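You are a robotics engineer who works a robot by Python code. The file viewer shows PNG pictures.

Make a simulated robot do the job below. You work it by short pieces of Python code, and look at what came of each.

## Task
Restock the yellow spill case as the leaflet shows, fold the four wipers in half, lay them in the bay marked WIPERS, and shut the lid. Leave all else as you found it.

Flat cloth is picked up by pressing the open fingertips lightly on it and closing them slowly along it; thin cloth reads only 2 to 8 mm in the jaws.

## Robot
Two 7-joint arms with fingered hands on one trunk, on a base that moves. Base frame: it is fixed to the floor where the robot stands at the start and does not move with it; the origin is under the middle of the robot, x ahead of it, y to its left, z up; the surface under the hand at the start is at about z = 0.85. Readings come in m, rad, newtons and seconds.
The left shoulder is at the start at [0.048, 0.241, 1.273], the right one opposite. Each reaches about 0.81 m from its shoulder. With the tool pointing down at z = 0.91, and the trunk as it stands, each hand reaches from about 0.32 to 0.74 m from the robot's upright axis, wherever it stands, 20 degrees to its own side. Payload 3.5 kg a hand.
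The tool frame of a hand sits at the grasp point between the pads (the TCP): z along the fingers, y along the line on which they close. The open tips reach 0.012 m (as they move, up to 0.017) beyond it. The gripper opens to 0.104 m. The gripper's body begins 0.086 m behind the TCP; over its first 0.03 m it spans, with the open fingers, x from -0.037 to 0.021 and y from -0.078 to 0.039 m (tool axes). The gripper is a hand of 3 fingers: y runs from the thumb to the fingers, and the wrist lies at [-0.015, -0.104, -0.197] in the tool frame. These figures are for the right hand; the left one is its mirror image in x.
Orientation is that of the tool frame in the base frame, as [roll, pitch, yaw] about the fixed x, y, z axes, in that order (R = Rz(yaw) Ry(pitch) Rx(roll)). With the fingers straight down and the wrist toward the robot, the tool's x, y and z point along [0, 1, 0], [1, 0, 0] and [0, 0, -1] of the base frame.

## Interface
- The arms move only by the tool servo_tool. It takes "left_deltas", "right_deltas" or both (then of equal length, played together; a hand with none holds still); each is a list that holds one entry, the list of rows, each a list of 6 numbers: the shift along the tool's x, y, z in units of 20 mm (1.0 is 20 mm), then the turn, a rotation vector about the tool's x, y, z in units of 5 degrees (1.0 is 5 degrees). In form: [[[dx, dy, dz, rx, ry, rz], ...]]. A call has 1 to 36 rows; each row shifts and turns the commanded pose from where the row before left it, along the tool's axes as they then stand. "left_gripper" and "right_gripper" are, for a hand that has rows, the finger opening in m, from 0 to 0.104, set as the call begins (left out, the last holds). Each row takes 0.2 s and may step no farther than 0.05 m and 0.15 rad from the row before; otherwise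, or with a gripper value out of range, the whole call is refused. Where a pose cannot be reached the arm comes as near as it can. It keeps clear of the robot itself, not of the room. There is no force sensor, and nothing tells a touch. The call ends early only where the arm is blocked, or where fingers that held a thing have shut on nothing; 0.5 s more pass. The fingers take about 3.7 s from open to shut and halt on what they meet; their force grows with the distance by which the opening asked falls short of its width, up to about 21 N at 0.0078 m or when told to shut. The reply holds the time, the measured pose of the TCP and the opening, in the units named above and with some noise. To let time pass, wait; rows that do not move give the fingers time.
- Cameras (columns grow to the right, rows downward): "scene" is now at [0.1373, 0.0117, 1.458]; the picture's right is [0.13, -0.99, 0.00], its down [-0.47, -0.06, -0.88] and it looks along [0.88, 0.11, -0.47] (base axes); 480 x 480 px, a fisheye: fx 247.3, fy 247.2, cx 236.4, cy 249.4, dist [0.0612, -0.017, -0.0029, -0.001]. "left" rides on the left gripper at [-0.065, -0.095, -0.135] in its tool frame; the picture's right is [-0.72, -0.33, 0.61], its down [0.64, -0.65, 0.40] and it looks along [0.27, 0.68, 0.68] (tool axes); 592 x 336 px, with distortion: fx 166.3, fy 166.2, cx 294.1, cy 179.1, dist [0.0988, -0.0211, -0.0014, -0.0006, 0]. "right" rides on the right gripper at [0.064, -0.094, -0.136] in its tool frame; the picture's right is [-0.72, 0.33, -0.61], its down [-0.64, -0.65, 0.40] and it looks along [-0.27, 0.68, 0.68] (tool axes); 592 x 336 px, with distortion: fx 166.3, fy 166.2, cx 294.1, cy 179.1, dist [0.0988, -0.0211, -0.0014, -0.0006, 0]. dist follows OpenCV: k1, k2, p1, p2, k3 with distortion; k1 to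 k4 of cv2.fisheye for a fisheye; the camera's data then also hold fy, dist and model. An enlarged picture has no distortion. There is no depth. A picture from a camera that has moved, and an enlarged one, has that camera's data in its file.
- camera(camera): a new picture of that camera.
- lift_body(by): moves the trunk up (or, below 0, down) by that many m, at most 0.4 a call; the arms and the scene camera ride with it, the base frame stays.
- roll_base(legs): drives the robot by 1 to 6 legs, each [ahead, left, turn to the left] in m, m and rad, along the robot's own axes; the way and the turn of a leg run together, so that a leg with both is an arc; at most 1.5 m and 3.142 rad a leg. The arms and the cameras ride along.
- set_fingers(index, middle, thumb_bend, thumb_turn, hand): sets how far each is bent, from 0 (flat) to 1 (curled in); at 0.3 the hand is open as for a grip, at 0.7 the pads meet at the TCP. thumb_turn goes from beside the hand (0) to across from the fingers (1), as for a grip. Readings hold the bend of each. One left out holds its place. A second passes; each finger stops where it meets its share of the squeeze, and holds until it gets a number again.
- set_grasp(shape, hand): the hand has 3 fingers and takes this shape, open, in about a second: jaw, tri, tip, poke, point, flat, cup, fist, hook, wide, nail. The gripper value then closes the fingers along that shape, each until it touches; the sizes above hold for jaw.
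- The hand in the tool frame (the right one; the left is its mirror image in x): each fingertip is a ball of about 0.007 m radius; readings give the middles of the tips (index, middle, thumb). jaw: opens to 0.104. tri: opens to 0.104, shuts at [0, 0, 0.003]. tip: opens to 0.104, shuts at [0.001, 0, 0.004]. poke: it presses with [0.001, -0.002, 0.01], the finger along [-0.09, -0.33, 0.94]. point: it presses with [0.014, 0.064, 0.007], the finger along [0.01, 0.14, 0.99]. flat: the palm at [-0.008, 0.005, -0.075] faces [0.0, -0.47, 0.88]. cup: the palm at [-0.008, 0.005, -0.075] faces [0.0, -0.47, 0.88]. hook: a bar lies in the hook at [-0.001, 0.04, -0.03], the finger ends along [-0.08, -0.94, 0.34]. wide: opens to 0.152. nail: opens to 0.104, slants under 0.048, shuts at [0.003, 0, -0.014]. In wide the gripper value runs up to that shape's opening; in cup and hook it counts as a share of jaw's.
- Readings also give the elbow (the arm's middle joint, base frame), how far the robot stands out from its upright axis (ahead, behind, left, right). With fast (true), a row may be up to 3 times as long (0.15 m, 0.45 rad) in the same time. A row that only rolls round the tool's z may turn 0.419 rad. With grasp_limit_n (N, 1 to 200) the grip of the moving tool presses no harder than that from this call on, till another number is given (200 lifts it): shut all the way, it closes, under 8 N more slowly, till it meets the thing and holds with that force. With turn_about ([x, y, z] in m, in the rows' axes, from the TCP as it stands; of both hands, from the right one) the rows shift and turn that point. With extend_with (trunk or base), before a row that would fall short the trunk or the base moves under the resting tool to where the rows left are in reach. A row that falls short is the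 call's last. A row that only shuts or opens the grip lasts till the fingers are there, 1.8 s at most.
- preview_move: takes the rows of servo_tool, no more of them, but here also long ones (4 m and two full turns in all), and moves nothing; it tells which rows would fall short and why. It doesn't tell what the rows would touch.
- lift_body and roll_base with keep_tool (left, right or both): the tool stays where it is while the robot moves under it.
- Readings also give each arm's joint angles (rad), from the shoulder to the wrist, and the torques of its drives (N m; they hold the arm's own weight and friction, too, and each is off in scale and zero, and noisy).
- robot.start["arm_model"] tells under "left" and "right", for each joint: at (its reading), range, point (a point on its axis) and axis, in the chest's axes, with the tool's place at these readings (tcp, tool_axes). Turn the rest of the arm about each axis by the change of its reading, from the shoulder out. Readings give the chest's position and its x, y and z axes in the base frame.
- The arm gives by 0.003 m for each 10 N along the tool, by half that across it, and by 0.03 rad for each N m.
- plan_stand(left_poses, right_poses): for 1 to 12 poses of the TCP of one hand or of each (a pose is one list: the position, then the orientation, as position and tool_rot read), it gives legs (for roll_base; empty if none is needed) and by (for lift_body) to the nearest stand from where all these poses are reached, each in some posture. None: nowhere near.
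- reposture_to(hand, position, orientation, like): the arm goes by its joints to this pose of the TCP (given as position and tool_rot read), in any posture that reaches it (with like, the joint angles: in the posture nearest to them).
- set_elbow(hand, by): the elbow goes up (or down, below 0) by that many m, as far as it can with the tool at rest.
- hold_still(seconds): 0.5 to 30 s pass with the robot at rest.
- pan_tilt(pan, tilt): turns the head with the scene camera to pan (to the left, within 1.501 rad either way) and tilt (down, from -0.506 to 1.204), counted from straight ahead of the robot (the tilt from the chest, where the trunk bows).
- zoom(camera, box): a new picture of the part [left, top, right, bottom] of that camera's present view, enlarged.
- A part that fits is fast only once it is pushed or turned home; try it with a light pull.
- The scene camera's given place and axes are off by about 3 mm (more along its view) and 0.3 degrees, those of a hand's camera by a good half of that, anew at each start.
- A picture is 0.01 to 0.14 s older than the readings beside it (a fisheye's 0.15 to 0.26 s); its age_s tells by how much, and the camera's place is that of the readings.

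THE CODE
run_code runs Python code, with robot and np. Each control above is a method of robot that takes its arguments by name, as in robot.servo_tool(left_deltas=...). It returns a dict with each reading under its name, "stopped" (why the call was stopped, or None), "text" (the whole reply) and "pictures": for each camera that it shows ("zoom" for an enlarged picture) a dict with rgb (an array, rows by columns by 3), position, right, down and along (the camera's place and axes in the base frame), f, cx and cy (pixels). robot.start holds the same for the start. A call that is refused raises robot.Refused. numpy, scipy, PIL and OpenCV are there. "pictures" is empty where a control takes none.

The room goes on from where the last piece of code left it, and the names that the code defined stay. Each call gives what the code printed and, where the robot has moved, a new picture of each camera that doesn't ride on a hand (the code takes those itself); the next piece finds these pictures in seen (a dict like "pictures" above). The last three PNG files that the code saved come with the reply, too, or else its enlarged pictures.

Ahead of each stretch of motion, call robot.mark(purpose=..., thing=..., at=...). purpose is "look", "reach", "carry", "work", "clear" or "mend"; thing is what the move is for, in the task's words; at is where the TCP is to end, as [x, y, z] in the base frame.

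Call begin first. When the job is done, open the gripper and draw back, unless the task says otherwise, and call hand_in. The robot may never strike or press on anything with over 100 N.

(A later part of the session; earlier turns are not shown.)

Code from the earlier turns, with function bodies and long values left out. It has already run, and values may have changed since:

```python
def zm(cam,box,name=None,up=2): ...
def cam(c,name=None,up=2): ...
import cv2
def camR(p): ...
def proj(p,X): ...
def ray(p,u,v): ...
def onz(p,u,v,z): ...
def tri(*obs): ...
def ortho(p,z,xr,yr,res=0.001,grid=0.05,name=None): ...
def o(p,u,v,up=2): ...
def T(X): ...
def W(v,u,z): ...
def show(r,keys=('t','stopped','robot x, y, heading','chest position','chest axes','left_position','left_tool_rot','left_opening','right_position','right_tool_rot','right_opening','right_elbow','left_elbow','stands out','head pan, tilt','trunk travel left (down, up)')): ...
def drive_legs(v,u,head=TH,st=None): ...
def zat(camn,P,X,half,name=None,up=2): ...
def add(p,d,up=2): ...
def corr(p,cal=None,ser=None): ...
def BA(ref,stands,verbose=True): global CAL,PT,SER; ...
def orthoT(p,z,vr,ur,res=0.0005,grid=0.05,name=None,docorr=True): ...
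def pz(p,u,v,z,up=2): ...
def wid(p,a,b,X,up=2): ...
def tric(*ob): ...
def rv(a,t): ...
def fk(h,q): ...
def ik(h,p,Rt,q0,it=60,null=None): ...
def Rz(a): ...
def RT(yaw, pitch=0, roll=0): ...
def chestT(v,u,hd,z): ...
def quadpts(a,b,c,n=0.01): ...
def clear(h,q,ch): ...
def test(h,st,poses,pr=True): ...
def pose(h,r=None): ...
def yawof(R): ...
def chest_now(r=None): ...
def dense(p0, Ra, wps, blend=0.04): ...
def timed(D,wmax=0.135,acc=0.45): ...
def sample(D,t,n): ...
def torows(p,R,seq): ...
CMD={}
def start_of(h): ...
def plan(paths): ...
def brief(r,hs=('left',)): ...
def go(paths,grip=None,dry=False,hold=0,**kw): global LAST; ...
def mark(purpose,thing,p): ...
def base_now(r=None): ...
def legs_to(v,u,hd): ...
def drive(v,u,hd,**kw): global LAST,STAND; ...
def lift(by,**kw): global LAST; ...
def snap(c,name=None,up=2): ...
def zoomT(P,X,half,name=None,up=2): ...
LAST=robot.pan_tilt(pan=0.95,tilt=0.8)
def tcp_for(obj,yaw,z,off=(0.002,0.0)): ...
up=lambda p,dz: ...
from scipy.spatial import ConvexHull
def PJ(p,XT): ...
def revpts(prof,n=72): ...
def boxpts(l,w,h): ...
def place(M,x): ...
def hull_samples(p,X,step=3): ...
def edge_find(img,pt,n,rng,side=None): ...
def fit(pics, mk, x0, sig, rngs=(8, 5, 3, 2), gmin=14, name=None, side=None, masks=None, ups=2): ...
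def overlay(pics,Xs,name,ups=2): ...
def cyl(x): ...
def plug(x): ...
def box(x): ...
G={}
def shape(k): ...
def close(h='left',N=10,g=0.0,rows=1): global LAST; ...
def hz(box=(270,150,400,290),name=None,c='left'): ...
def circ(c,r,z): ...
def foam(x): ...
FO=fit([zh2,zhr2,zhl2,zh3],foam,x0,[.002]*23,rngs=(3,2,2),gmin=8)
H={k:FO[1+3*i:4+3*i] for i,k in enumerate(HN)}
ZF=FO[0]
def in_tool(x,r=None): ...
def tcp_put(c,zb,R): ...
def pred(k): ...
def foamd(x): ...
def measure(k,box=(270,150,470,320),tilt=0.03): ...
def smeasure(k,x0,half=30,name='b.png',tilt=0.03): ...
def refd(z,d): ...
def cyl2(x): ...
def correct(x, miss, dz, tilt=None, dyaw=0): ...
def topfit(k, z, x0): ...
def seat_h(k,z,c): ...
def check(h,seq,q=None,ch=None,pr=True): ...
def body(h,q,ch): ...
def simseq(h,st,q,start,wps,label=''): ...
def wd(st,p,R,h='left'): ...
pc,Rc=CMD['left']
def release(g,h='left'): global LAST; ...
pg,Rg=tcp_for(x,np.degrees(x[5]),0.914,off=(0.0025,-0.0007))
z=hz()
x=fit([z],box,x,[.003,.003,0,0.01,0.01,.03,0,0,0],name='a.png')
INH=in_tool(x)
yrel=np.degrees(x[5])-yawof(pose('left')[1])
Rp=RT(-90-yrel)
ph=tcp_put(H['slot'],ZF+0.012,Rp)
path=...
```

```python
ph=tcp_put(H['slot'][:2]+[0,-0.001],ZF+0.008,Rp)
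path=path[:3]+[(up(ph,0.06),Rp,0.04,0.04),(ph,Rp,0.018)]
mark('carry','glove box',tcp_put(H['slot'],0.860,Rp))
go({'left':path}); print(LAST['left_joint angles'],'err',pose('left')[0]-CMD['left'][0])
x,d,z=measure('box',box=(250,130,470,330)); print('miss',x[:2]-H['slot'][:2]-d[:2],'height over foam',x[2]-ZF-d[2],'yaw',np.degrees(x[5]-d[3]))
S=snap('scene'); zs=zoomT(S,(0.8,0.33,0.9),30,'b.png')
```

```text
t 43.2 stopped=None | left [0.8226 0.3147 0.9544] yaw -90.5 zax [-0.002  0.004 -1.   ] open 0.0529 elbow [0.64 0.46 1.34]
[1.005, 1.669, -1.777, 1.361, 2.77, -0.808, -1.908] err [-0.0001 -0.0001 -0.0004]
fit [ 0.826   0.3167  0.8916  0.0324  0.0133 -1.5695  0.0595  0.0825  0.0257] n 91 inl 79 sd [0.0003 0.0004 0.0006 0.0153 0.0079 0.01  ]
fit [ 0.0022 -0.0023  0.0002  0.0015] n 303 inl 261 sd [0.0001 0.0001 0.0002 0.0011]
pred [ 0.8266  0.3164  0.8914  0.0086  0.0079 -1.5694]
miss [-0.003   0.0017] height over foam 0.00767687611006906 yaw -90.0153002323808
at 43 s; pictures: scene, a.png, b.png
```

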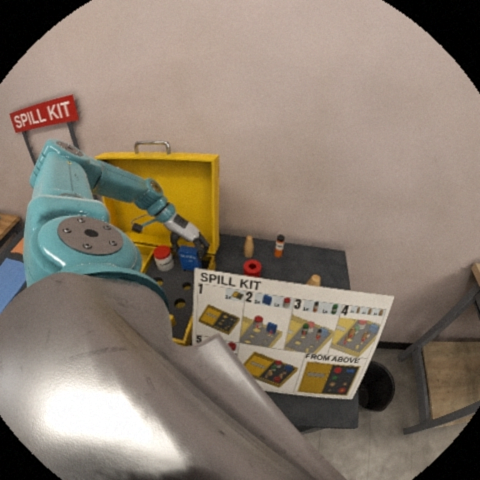

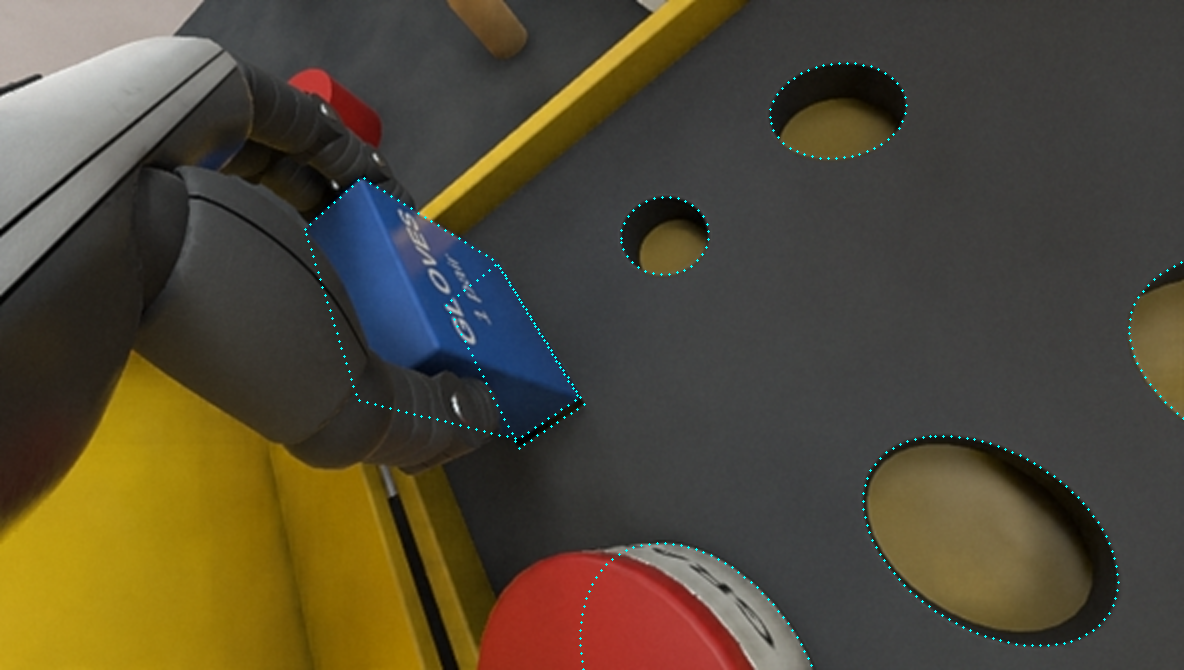

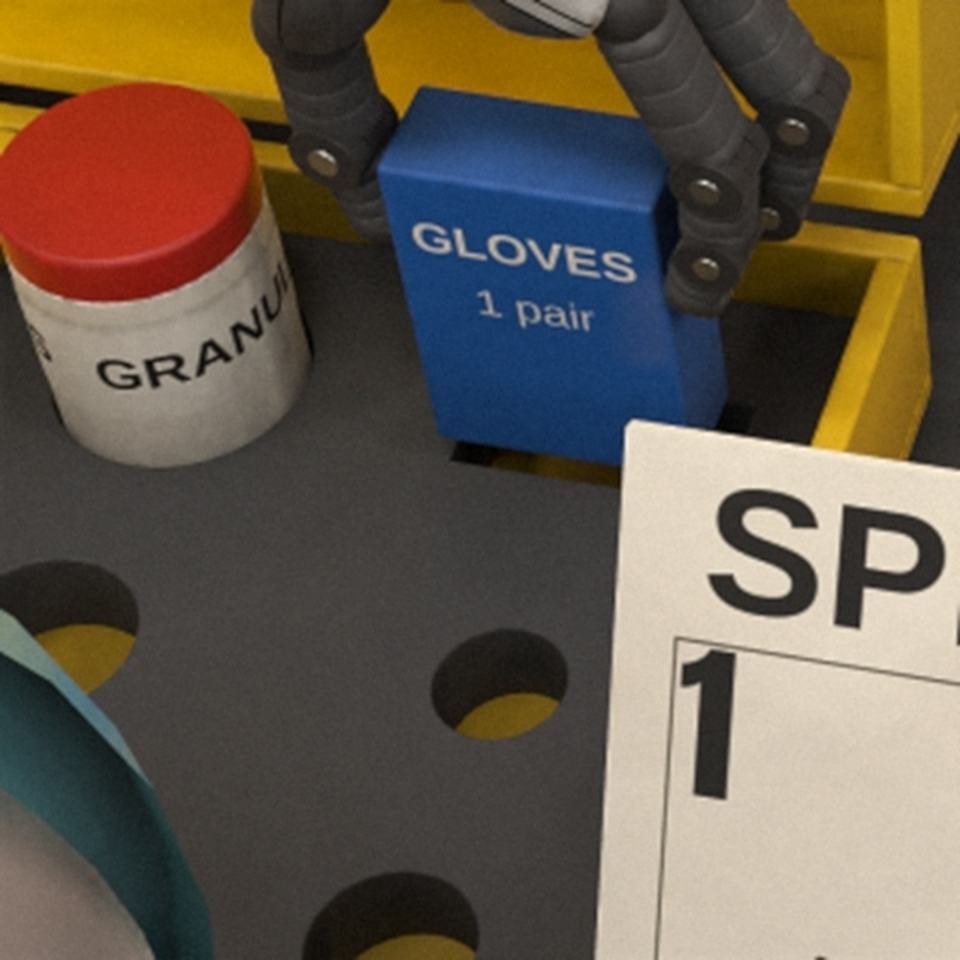

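```python
def objmask(z,Xs,dil=7):
    m=np.zeros(z['rgb'].shape[:2],np.uint8)
    for X in Xs:
        uv=PJ(z,X); 
        if np.abs(uv).max()<5000: cv2.fillConvexPoly(m,uv[ConvexHull(uv).vertices].astype(np.int32),1)
    return cv2.dilate(m,np.ones((dil,dil),np.uint8))
LEAFQ=np.array([[0.5,0.227,0.853],[0.5,-0.2,0.853],[0.6495,0.227,1.116],[0.6495,-0.2,1.116]])
PLACED={}
def seated(k,hk): 
    x=G[k].copy(); x[:3]=[H[hk][0],H[hk][1],0.8603]; x[3:5]=0
    if k=='box': x[5]=np.pi/2
    PLACED[k]=shape(k)(x)[0]
seated('jar','h_jar')
def both(k,hk,box=(250,130,470,330),half=36,tilt=0.025,zsig=0.0012):
    global INH
    x0=pred(k); z=hz(box); S=snap('scene'); zs=zoomT(S,(x0[0]-0.03,0.36,0.9),half)
    oc=[shape(k)(x0)[0]]+list(PLACED.values())
    ds=[]
    for p,extra in ((z,[]),(zs,[LEAFQ])):
        try: ds.append(fit([p],foamd,[0,0,0,0],[.002,.002,.0007,.003],rngs=(8,5,3,2),gmin=8,masks=[objmask(p,oc+extra,11)]))
        except Exception as e: print('no foam',e); ds.append(np.zeros(4))
    a,b=refd(z,ds[0]),refd(zs,ds[1])
    c=np.array([0.73,0.367,ZF]); x0[:3]=Rz(-ds[0][3])@(x0[:3]-c-ds[0][:3])+c
    s=[.003,.003,zsig,tilt,tilt,0.03 if k=='box' else 0]+[0]*(len(x0)-6)
    xa=fit([a],shape(k),x0,s,rngs=(10,6,3,2))
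    try: x=fit([a,b],shape(k),xa,s,rngs=(6,4,3,2),masks=[None,objmask(b,[LEAFQ],5)])
    except Exception as e: x=xa
    overlay([a,b],shape(k)(x)+foam(FO),'a.png')
    tgt=H[hk][:2]
    print('hand only: miss',xa[:2]-tgt,'h',round(xa[2]-ZF,4),'| joint: miss',x[:2]-tgt,'h',round(x[2]-ZF,4),'tilt',x[3:5],'yaw',np.degrees(x[5]).round(2))
    return x,x[:2]-tgt,ds[0]
x,miss,d=both('box','slot')
```

```text
fit [ 0.0023 -0.0023  0.0002  0.0017] n 257 inl 223 sd [0.0001 0.0001 0.0003 0.0013]
fit [ 0.     -0.0008  0.0003 -0.0008] n 219 inl 198 sd [0.0004 0.0002 0.0005 0.0015]
fit [ 0.8236  0.319   0.8919  0.0253  0.0119 -1.572   0.0595  0.0825  0.0257] n 92 inl 79 sd [0.0003 0.0004 0.0008 0.0163 0.0081 0.0099]
fit [ 0.8232  0.3195  0.894   0.0018  0.0244 -1.583   0.0595  0.0825  0.0257] n 227 inl 170 sd [0.0002 0.0002 0.0002 0.0047 0.004  0.0075]
hand only: miss [-0.0032  0.0017] h 0.0081 | joint: miss [-0.0036  0.0022] h 0.0101 tilt [0.0018 0.0244] yaw -90.7
at 43 s; pictures: a.png
```

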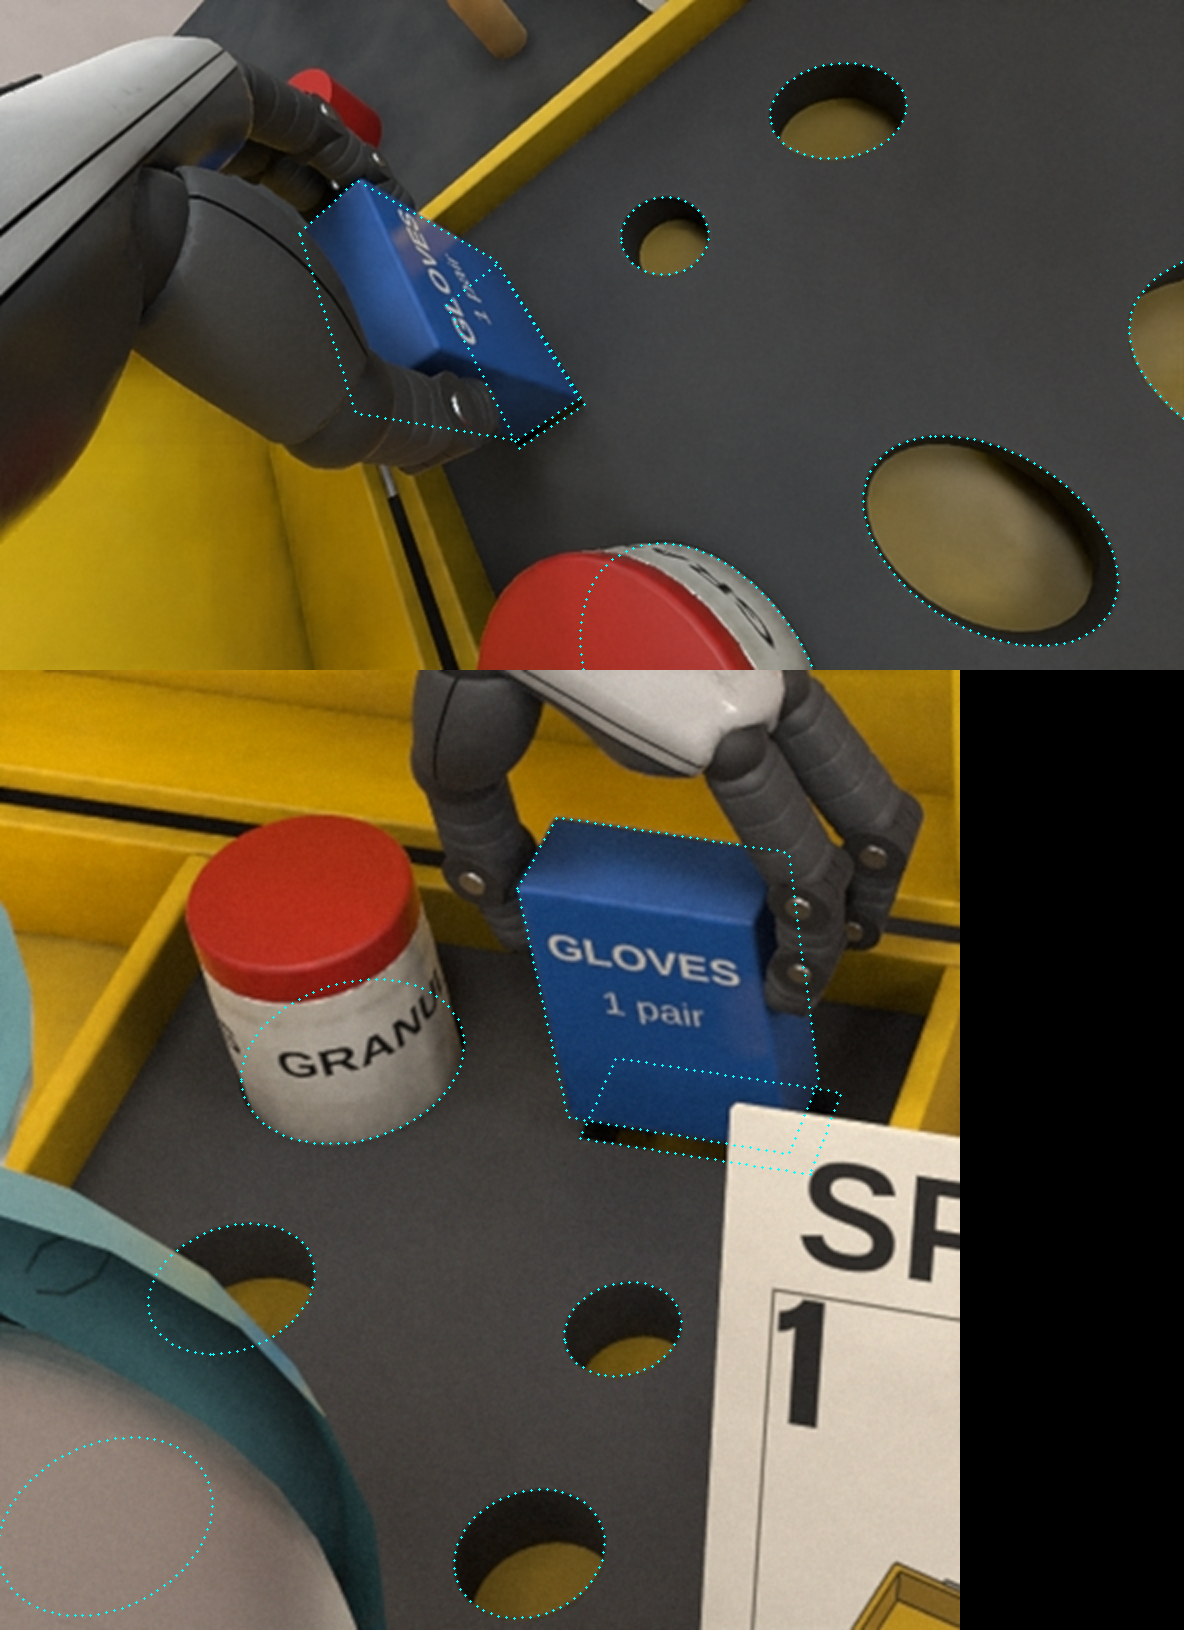

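```python
def upd(x,d):
    global INH
    c=np.array([0.73,0.367,ZF]); y=x.copy(); y[:3]=Rz(d[3])@(x[:3]-c)+c+d[:3]; INH=in_tool(y); return y
y=upd(x,d)
p1,R1=correct(y,[-0.0035,0.0021],-0.007,tilt=[0.004,0.018],dyaw=np.radians(0.4))
go({'left':[(p1,R1,0.008)]})
x,miss,d=both('box','slot')
```

```text
t 44.2 stopped=None | left [0.8245 0.3124 0.9475] yaw -90.5 zax [ 0.014 -0.004 -1.   ] open 0.0529 elbow [0.64 0.46 1.34]
fit [ 0.0022 -0.0025  0.0002  0.0015] n 251 inl 218 sd [0.0001 0.0001 0.0002 0.0012]
fit [-0.0002 -0.0009  0.0005 -0.0011] n 214 inl 193 sd [0.0004 0.0003 0.0006 0.0015]
fit [ 0.8257  0.3199  0.8882  0.0192 -0.0079 -1.5826  0.0595  0.0825  0.0257] n 88 inl 78 sd [0.0003 0.0005 0.0009 0.0169 0.0087 0.0116]
fit [ 0.8262  0.3169  0.8869  0.0008  0.0023 -1.5803  0.0595  0.0825  0.0257] n 218 inl 171 sd [0.0002 0.0002 0.0003 0.0046 0.0038 0.0073]
hand only: miss [-0.001   0.0026] h 0.0044 | joint: miss [-0.0006 -0.0004] h 0.0031 tilt [0.0008 0.0023] yaw -90.55
at 44 s; pictures: scene, a.png
```

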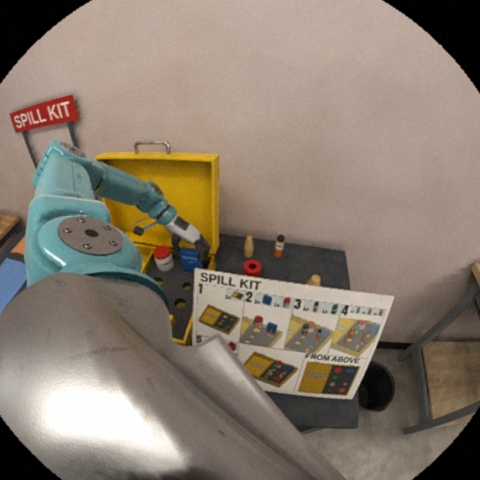

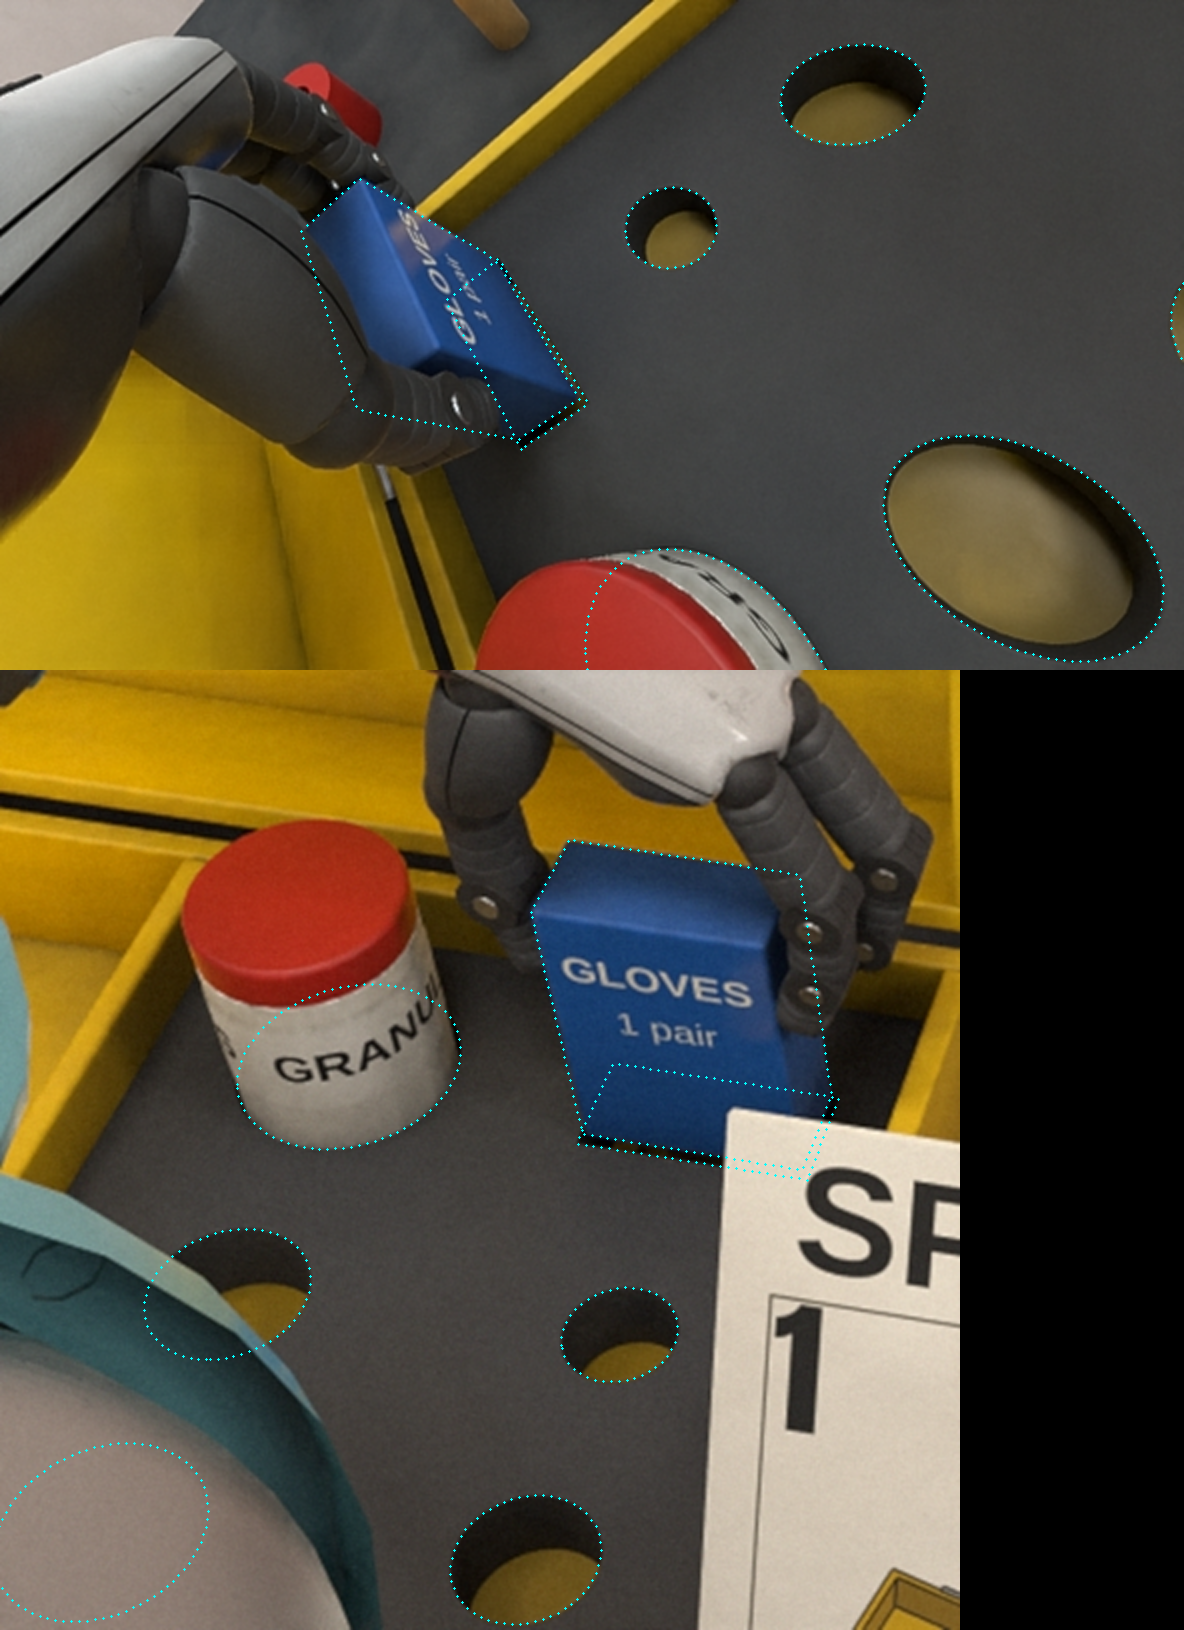

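```python
ZFL=0.8602
def insert(x,miss,d,thing,tilt=(0,0),dyaw=0,floor=ZFL,mouth=None,press=0.0015):
    y=upd(x,d); h=x[2]-(ZF if mouth is None else mouth)
    p1,R1=correct(y,miss,0,tilt=tilt,dyaw=dyaw); e0=pose('left')[0]-CMD['left'][0]
    mark('work',thing,p1-[0,0,x[2]-floor])
    go({'left':[(p1-[0,0,max(h-0.002,0.0005)],R1,0.006,0.001),(p1-[0,0,h+0.006],R1,0.006)]})
    e=pose('left')[0]-CMD['left'][0]-e0; print('mouth err',e)
    if e[2]>0.0012: print('HELD UP'); return False
    go({'left':[(p1-[0,0,x[2]-floor+press],R1,0.01)]})
    print('home err',pose('left')[0]-CMD['left'][0]-e0); return True
ok=insert(x,miss,d,'glove box',dyaw=np.radians(0.4))
z=hz((250,130,470,330),'a.png'); zs=zoomT(S,(0.8,0.35,0.9),36,'b.png')
```

```text
t 45.2 stopped=None | left [0.8253 0.313  0.9386] yaw -89.7 zax [ 0.019 -0.002 -1.   ] open 0.0529 elbow [0.64 0.45 1.33]
mouth err [0.0002 0.0002 0.0002]
t 46.4 stopped=None | left [0.8258 0.3125 0.9231] yaw -89.7 zax [ 0.021 -0.003 -1.   ] open 0.0526 elbow [0.64 0.45 1.32]
home err [ 0.0007 -0.0002  0.0038]
at 46 s; pictures: scene, a.png, b.png
```

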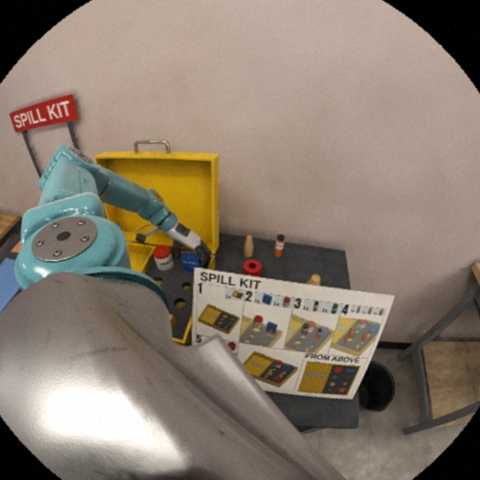

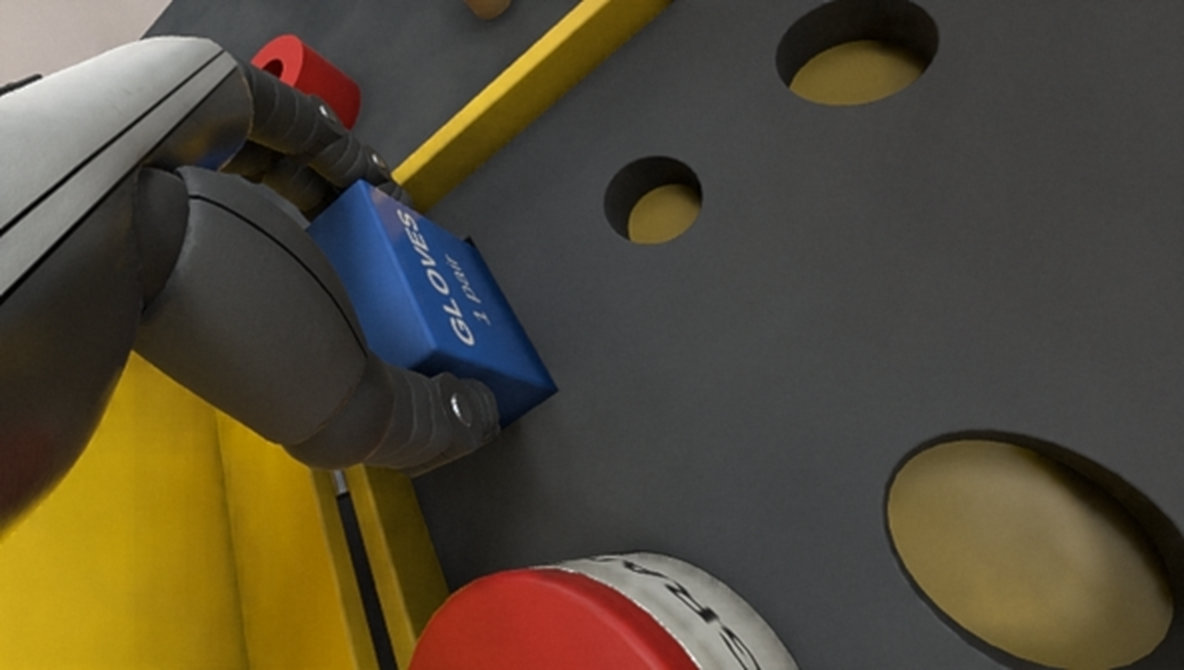

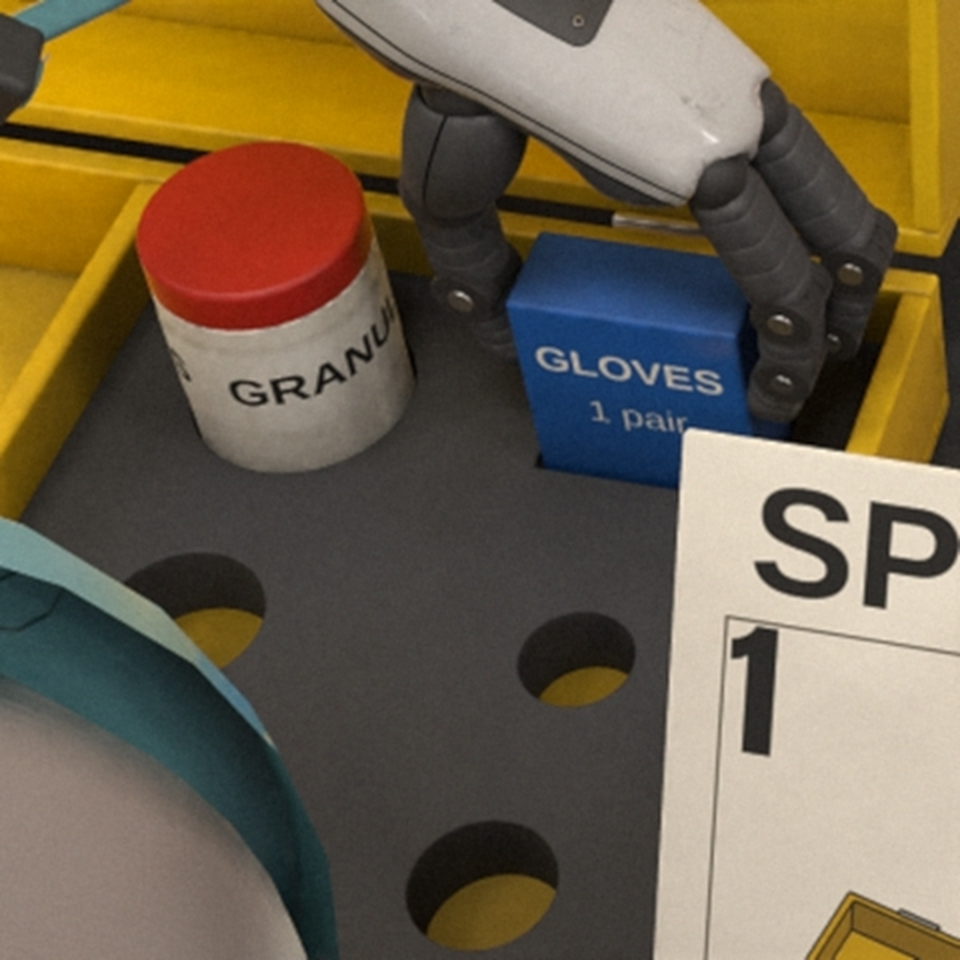

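```python
seated('box','slot')
pc,Rc=CMD['left']
mark('clear','glove box',up(pc,0.07))
def letgo(g,dz=0.002,h='left',n=3):
    global LAST
    pc,Rc=CMD[h]; rows=torows(pc,Rc,[(up(pc,dz),Rc)])+[[0.]*6]*(n-1)
    LAST=robot.servo_tool(**{h+'_deltas':[rows],h+'_gripper':float(g)}); CMD[h]=(up(pc,dz),Rc); brief(LAST,(h,))
letgo(0.072,0.004,n=2)
pg,Rg=tcp_for(G['putty'],-35,0.917)
path=[(up(pc,0.075),RT(-90),0.035,0.03),(np.array([0.83,0.17,1.02]),RT(-60),0.045,0.07),(up(pg,0.085),Rg,0.045,0.05),(up(pg,0.035),Rg,0.03,0.01),(pg,Rg,0.018)]
sq=go({'left':path},dry=True)
```

```text
t 47.3 stopped=None | left [0.8254 0.3131 0.9242] yaw -89.7 zax [ 0.019 -0.002 -1.   ] open 0.0623 elbow [0.64 0.45 1.32]
left rows 15 ikerr 0.000 leaf 0.071(row 5) lid 0.039(row 0) elbow [0.72 0.28 1.26] q [ 1.19  0.95 -1.7   1.01  1.28 -0.42  0.48]
every row is in reach
left fingertips at the last pose, as now bent (base frame): [[0.922, -0.407, 0.913], [0.937, -0.399, 0.912], [0.884, -0.331, 0.914]]
at 47 s; pictures: scene
```

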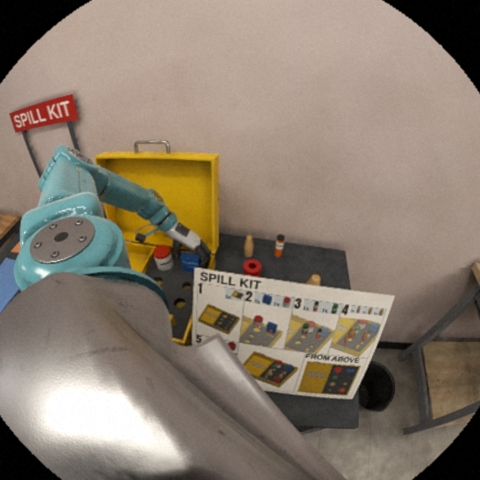

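```python
def refine(k,name='b.png'):
    z=hz((250,140,420,320)); x0=G[k].copy(); x0[2]=0.851
    x=fit([z],shape(k),x0,[.003,.003,0,0,0,0]+[0]*(len(x0)-6),name=name)
    assert np.linalg.norm(x[:2]-G[k][:2])<0.005; return x
def grab(k,x,N=10,name='a.png'):
    global INH,ZPICK
    close(N=N); z=hz(); x=fit([z],shape(k),x,[.003,.003,0,0.01,0.01,0]+[0]*(len(x)-6),rngs=(12,8,4,2),name=name); INH=in_tool(x); ZPICK=pose('left')[0][2]; print('in hand',INH[0]); return x
mark('reach','putty tube',pg)
go({'left':path[:2]+[(up(pg,0.09),Rg,0.045,0.04),(up(pg,0.05),Rg,0.03)]})
x=refine('putty'); pg,Rg=tcp_for(x,-35,0.917,off=(0.002,-0.001))
go({'left':[(pg,Rg,0.018)]},grip={'left':0.044})
x=grab('putty',x)
```

```text
t 50.4 stopped=None | left [0.9768 0.0448 0.9666] yaw -35.1 zax [-0.003 -0.004 -1.   ] open 0.0731 elbow [0.72 0.3  1.28]
fit [0.978  0.0468 0.851  0.     0.     0.     0.0131 0.0865] n 81 inl 60 sd [0.0003 0.0002]
t 51.9 stopped=None | left [0.9773 0.0443 0.9168] yaw -35.1 zax [-0.003 -0.004 -1.   ] open 0.0425 elbow [0.72 0.28 1.25]
t 53.7 stopped=None | left [0.9772 0.0443 0.917 ] yaw -35.1 zax [-0.003 -0.004 -1.   ] open 0.0191 elbow [0.72 0.28 1.25]
[[-0.0059, 0.0157, 0.0043], [0.0106, 0.0141, 0.0042], [0.0, -0.0181, 0.0027]] [0.63, 0.64, 0.62, 1.0]
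fit [0.9785 0.0473 0.851  0.0102 0.005  0.     0.0131 0.0865] n 95 inl 69 sd [0.0002 0.0002 0.0035 0.0074]
in hand [ 0.0036 -0.0007  0.066 ]
at 54 s; pictures: scene, b.png, a.png
```

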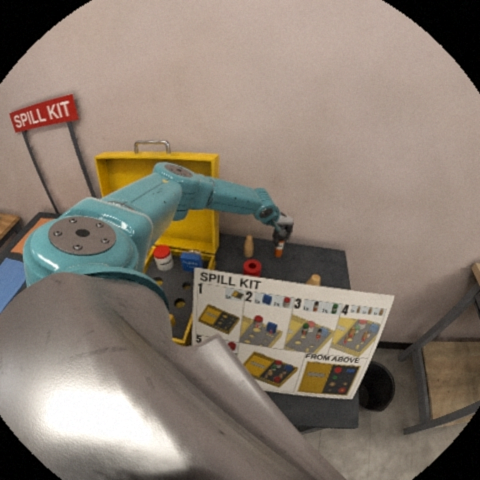

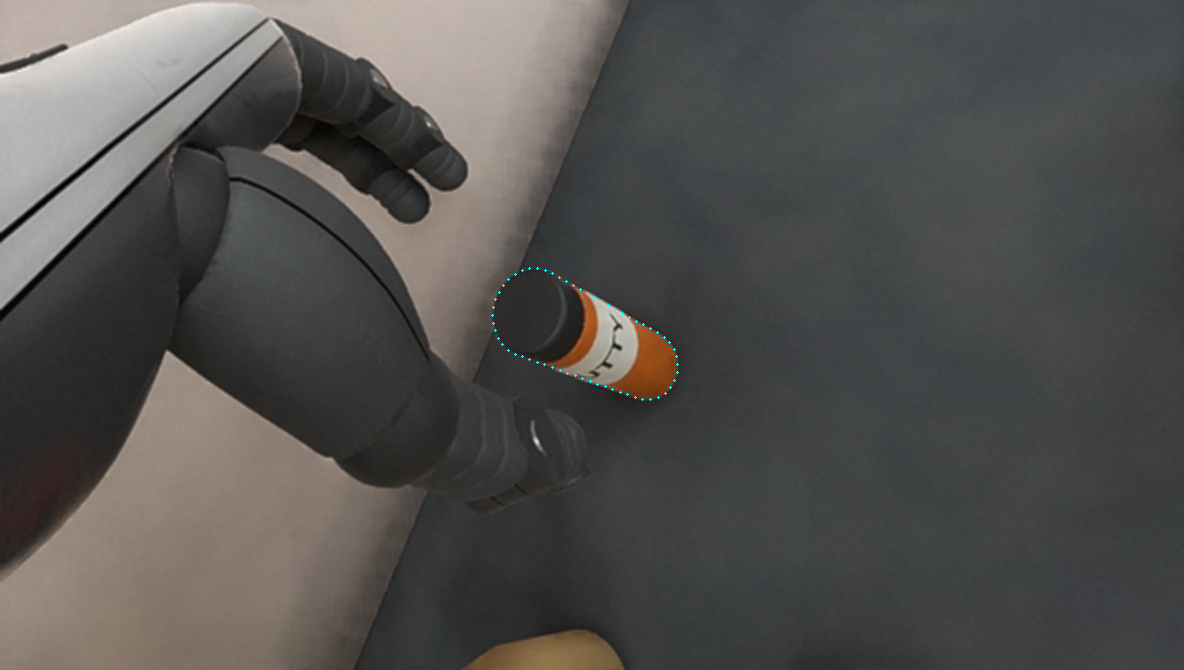

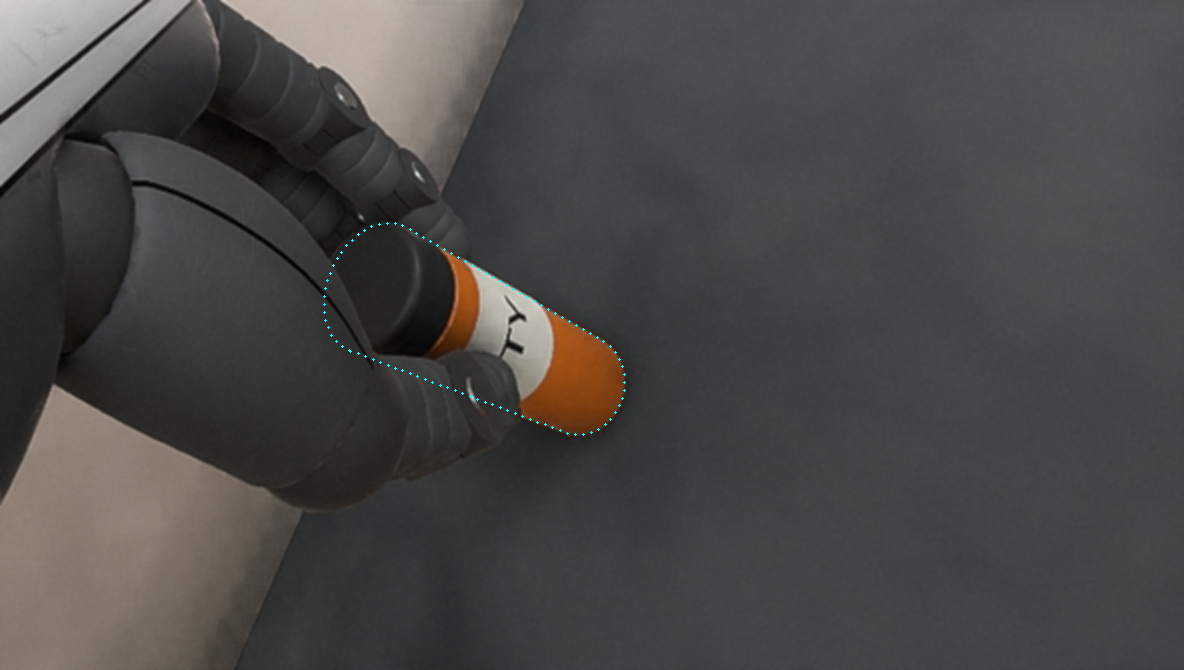

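```python
Rp=RT(-35); ph=tcp_put(H['h_putty'][:2]+[0.001,-0.0018],ZF+0.007,Rp)
path=[(up(pg,0.03),Rg,0.02,0.01),(np.array([0.96,0.05,1.04]),Rg,0.04,0.04),(np.array([0.81,0.19,1.045]),RT(-35),0.045,0.08),(up(ph,0.075),Rp,0.04,0.035),(ph,Rp,0.018)]
sq=plan({'left':path}); check('left',sq['left'])
mark('carry','putty tube',tcp_put(H['h_putty'],0.861,Rp))
go({'left':path}); print(LAST['left_joint angles'],'err',pose('left')[0]-CMD['left'][0])
x,miss,d=both('putty','h_putty',tilt=0.04)
```

```text
left rows 17 ikerr 0.000 leaf 0.049(row 10) lid 0.079(row 10) elbow [0.53 0.52 1.34] q [ 1.47  2.08 -2.23  2.07  0.61 -0.28  0.77]
t 57.5 stopped=None | left [0.756  0.3121 0.9569] yaw -35.2 zax [-0.002  0.004 -1.   ] open 0.0191 elbow [0.53 0.52 1.34]
[1.471, 2.082, -2.225, 2.073, 0.627, -0.281, 0.754] err [-0.0001  0.0001  0.0001]
fit [ 0.0013 -0.0005  0.      0.0002] n 108 inl 95 sd [0.0002 0.0002 0.0004 0.0021]
fit [ 0.0001 -0.0006  0.0003 -0.0011] n 167 inl 139 sd [0.0004 0.0003 0.0006 0.0016]
fit [ 0.7569  0.3163  0.891   0.0133  0.0044 -0.0009  0.0131  0.0865] n 66 inl 57 sd [0.0006 0.0003 0.001  0.0054 0.0133]
fit [ 0.7571  0.3165  0.8932  0.0109 -0.0133 -0.0009  0.0131  0.0865] n 185 inl 134 sd [0.0004 0.0002 0.0005 0.0033 0.0051]
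hand only: miss [ 0.0003 -0.0009] h 0.0072 | joint: miss [ 0.0005 -0.0007] h 0.0094 tilt [ 0.0109 -0.0133] yaw -0.05
at 58 s; pictures: scene, a.png
```

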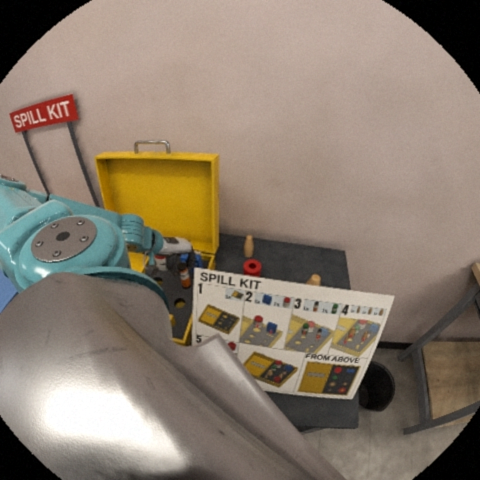

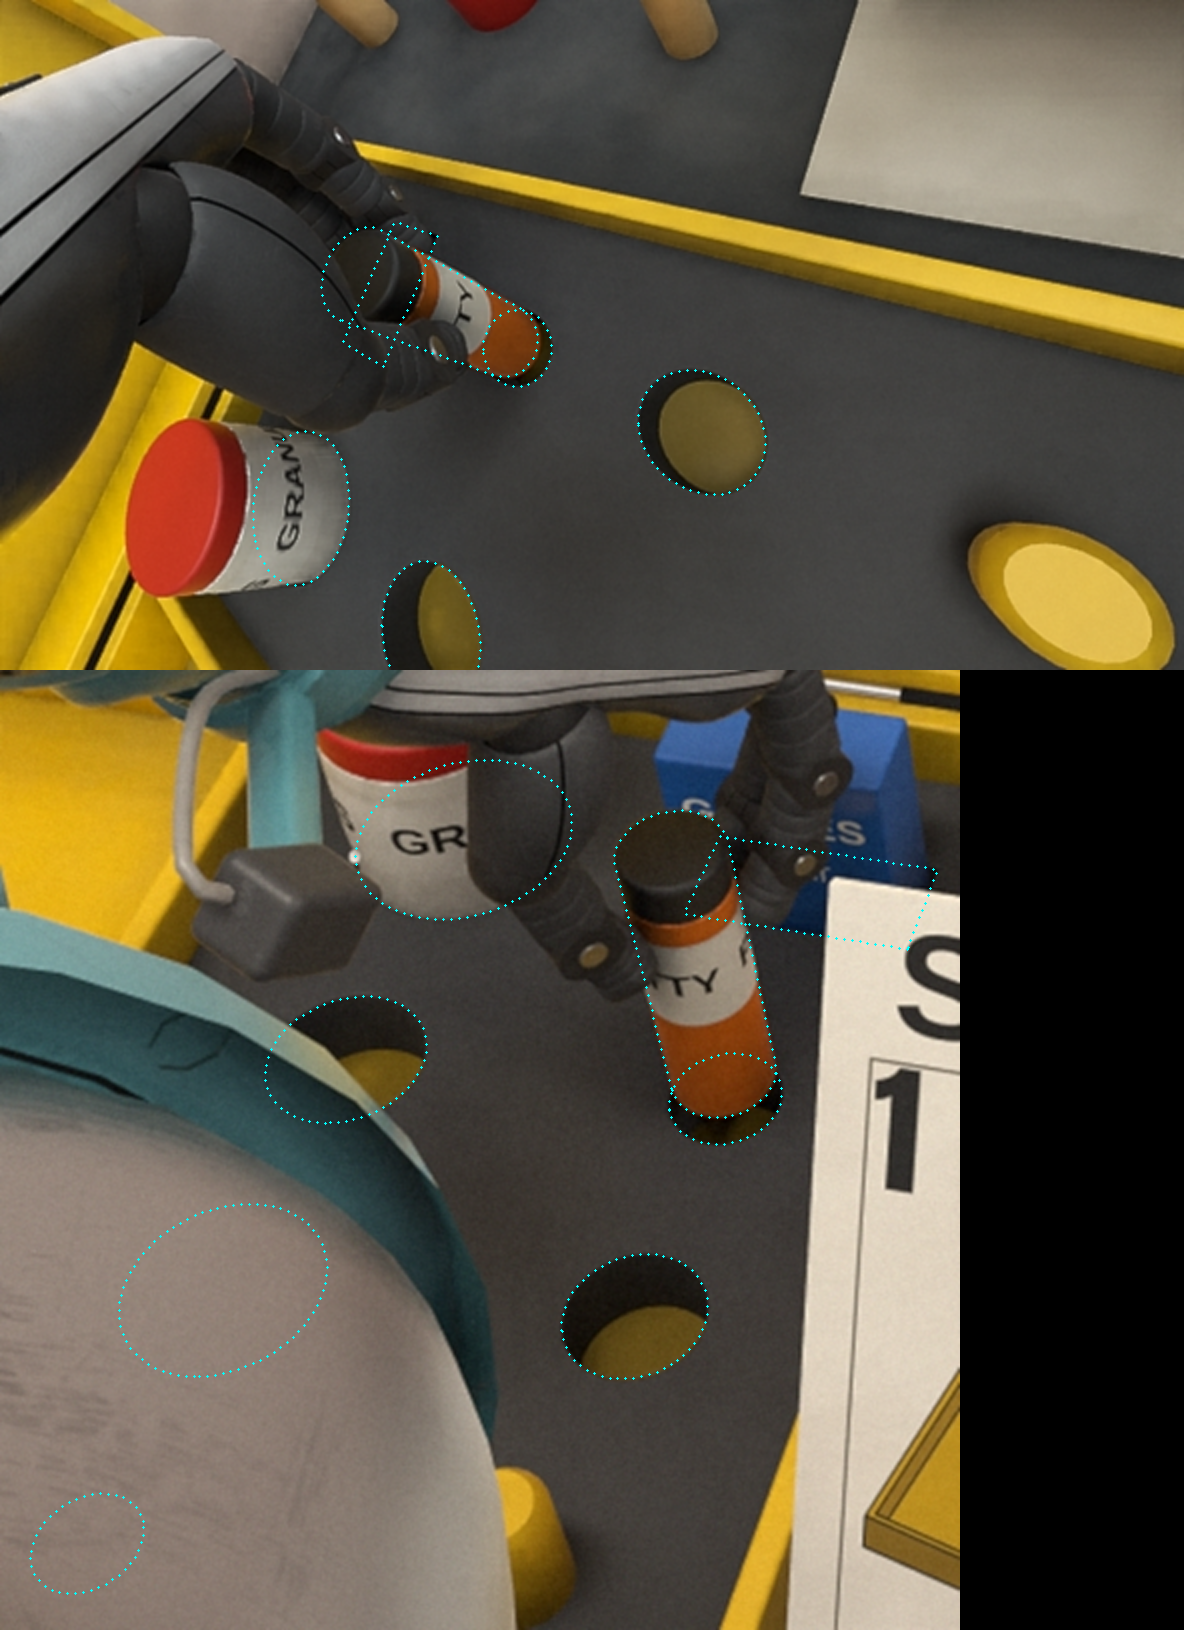

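```python
def insert(x,miss,d,thing,tilt=(0,0),dyaw=0,seat=0.010,mouth=0.0335,press=0.002):
    y=upd(x,d); p1,R1=correct(y,miss,0,tilt=tilt,dyaw=dyaw); e0=pose('left')[0]-CMD['left'][0]
    at=lambda z: np.array([p1[0],p1[1],ZPICK+z])
    mark('work',thing,at(seat))
    go({'left':[(at(mouth+0.002),R1,0.006,0.001),(at(mouth-0.007),R1,0.006)]})
    e=pose('left')[0]-CMD['left'][0]-e0; print('mouth err',e)
    if e[2]>0.0012: print('HELD UP'); return False
    go({'left':[(at(seat-press),R1,0.01)]})
    print('home err',pose('left')[0]-CMD['left'][0]-e0,'seat',pose('left')[0][2]-ZPICK); return True
ok=insert(x,[0.0004,-0.0008],d,'putty tube',tilt=(0.011,-0.005))
z=hz((250,130,470,330),'a.png'); zs=zoomT(S,(0.76,0.35,0.9),36,'b.png')
```

```text
t 58.6 stopped=None | left [0.7563 0.3129 0.9439] yaw -35.2 zax [-0.007 -0.012 -1.   ] open 0.0191 elbow [0.53 0.52 1.34]
mouth err [ 0.0004 -0.0007  0.0003]
t 59.7 stopped=None | left [0.7563 0.3127 0.9264] yaw -35.2 zax [-0.008 -0.014 -1.   ] open 0.0198 elbow [0.53 0.52 1.32]
home err [ 0.0004 -0.0009  0.0013] seat 0.009399999999999964
at 60 s; pictures: scene, a.png, b.png
```

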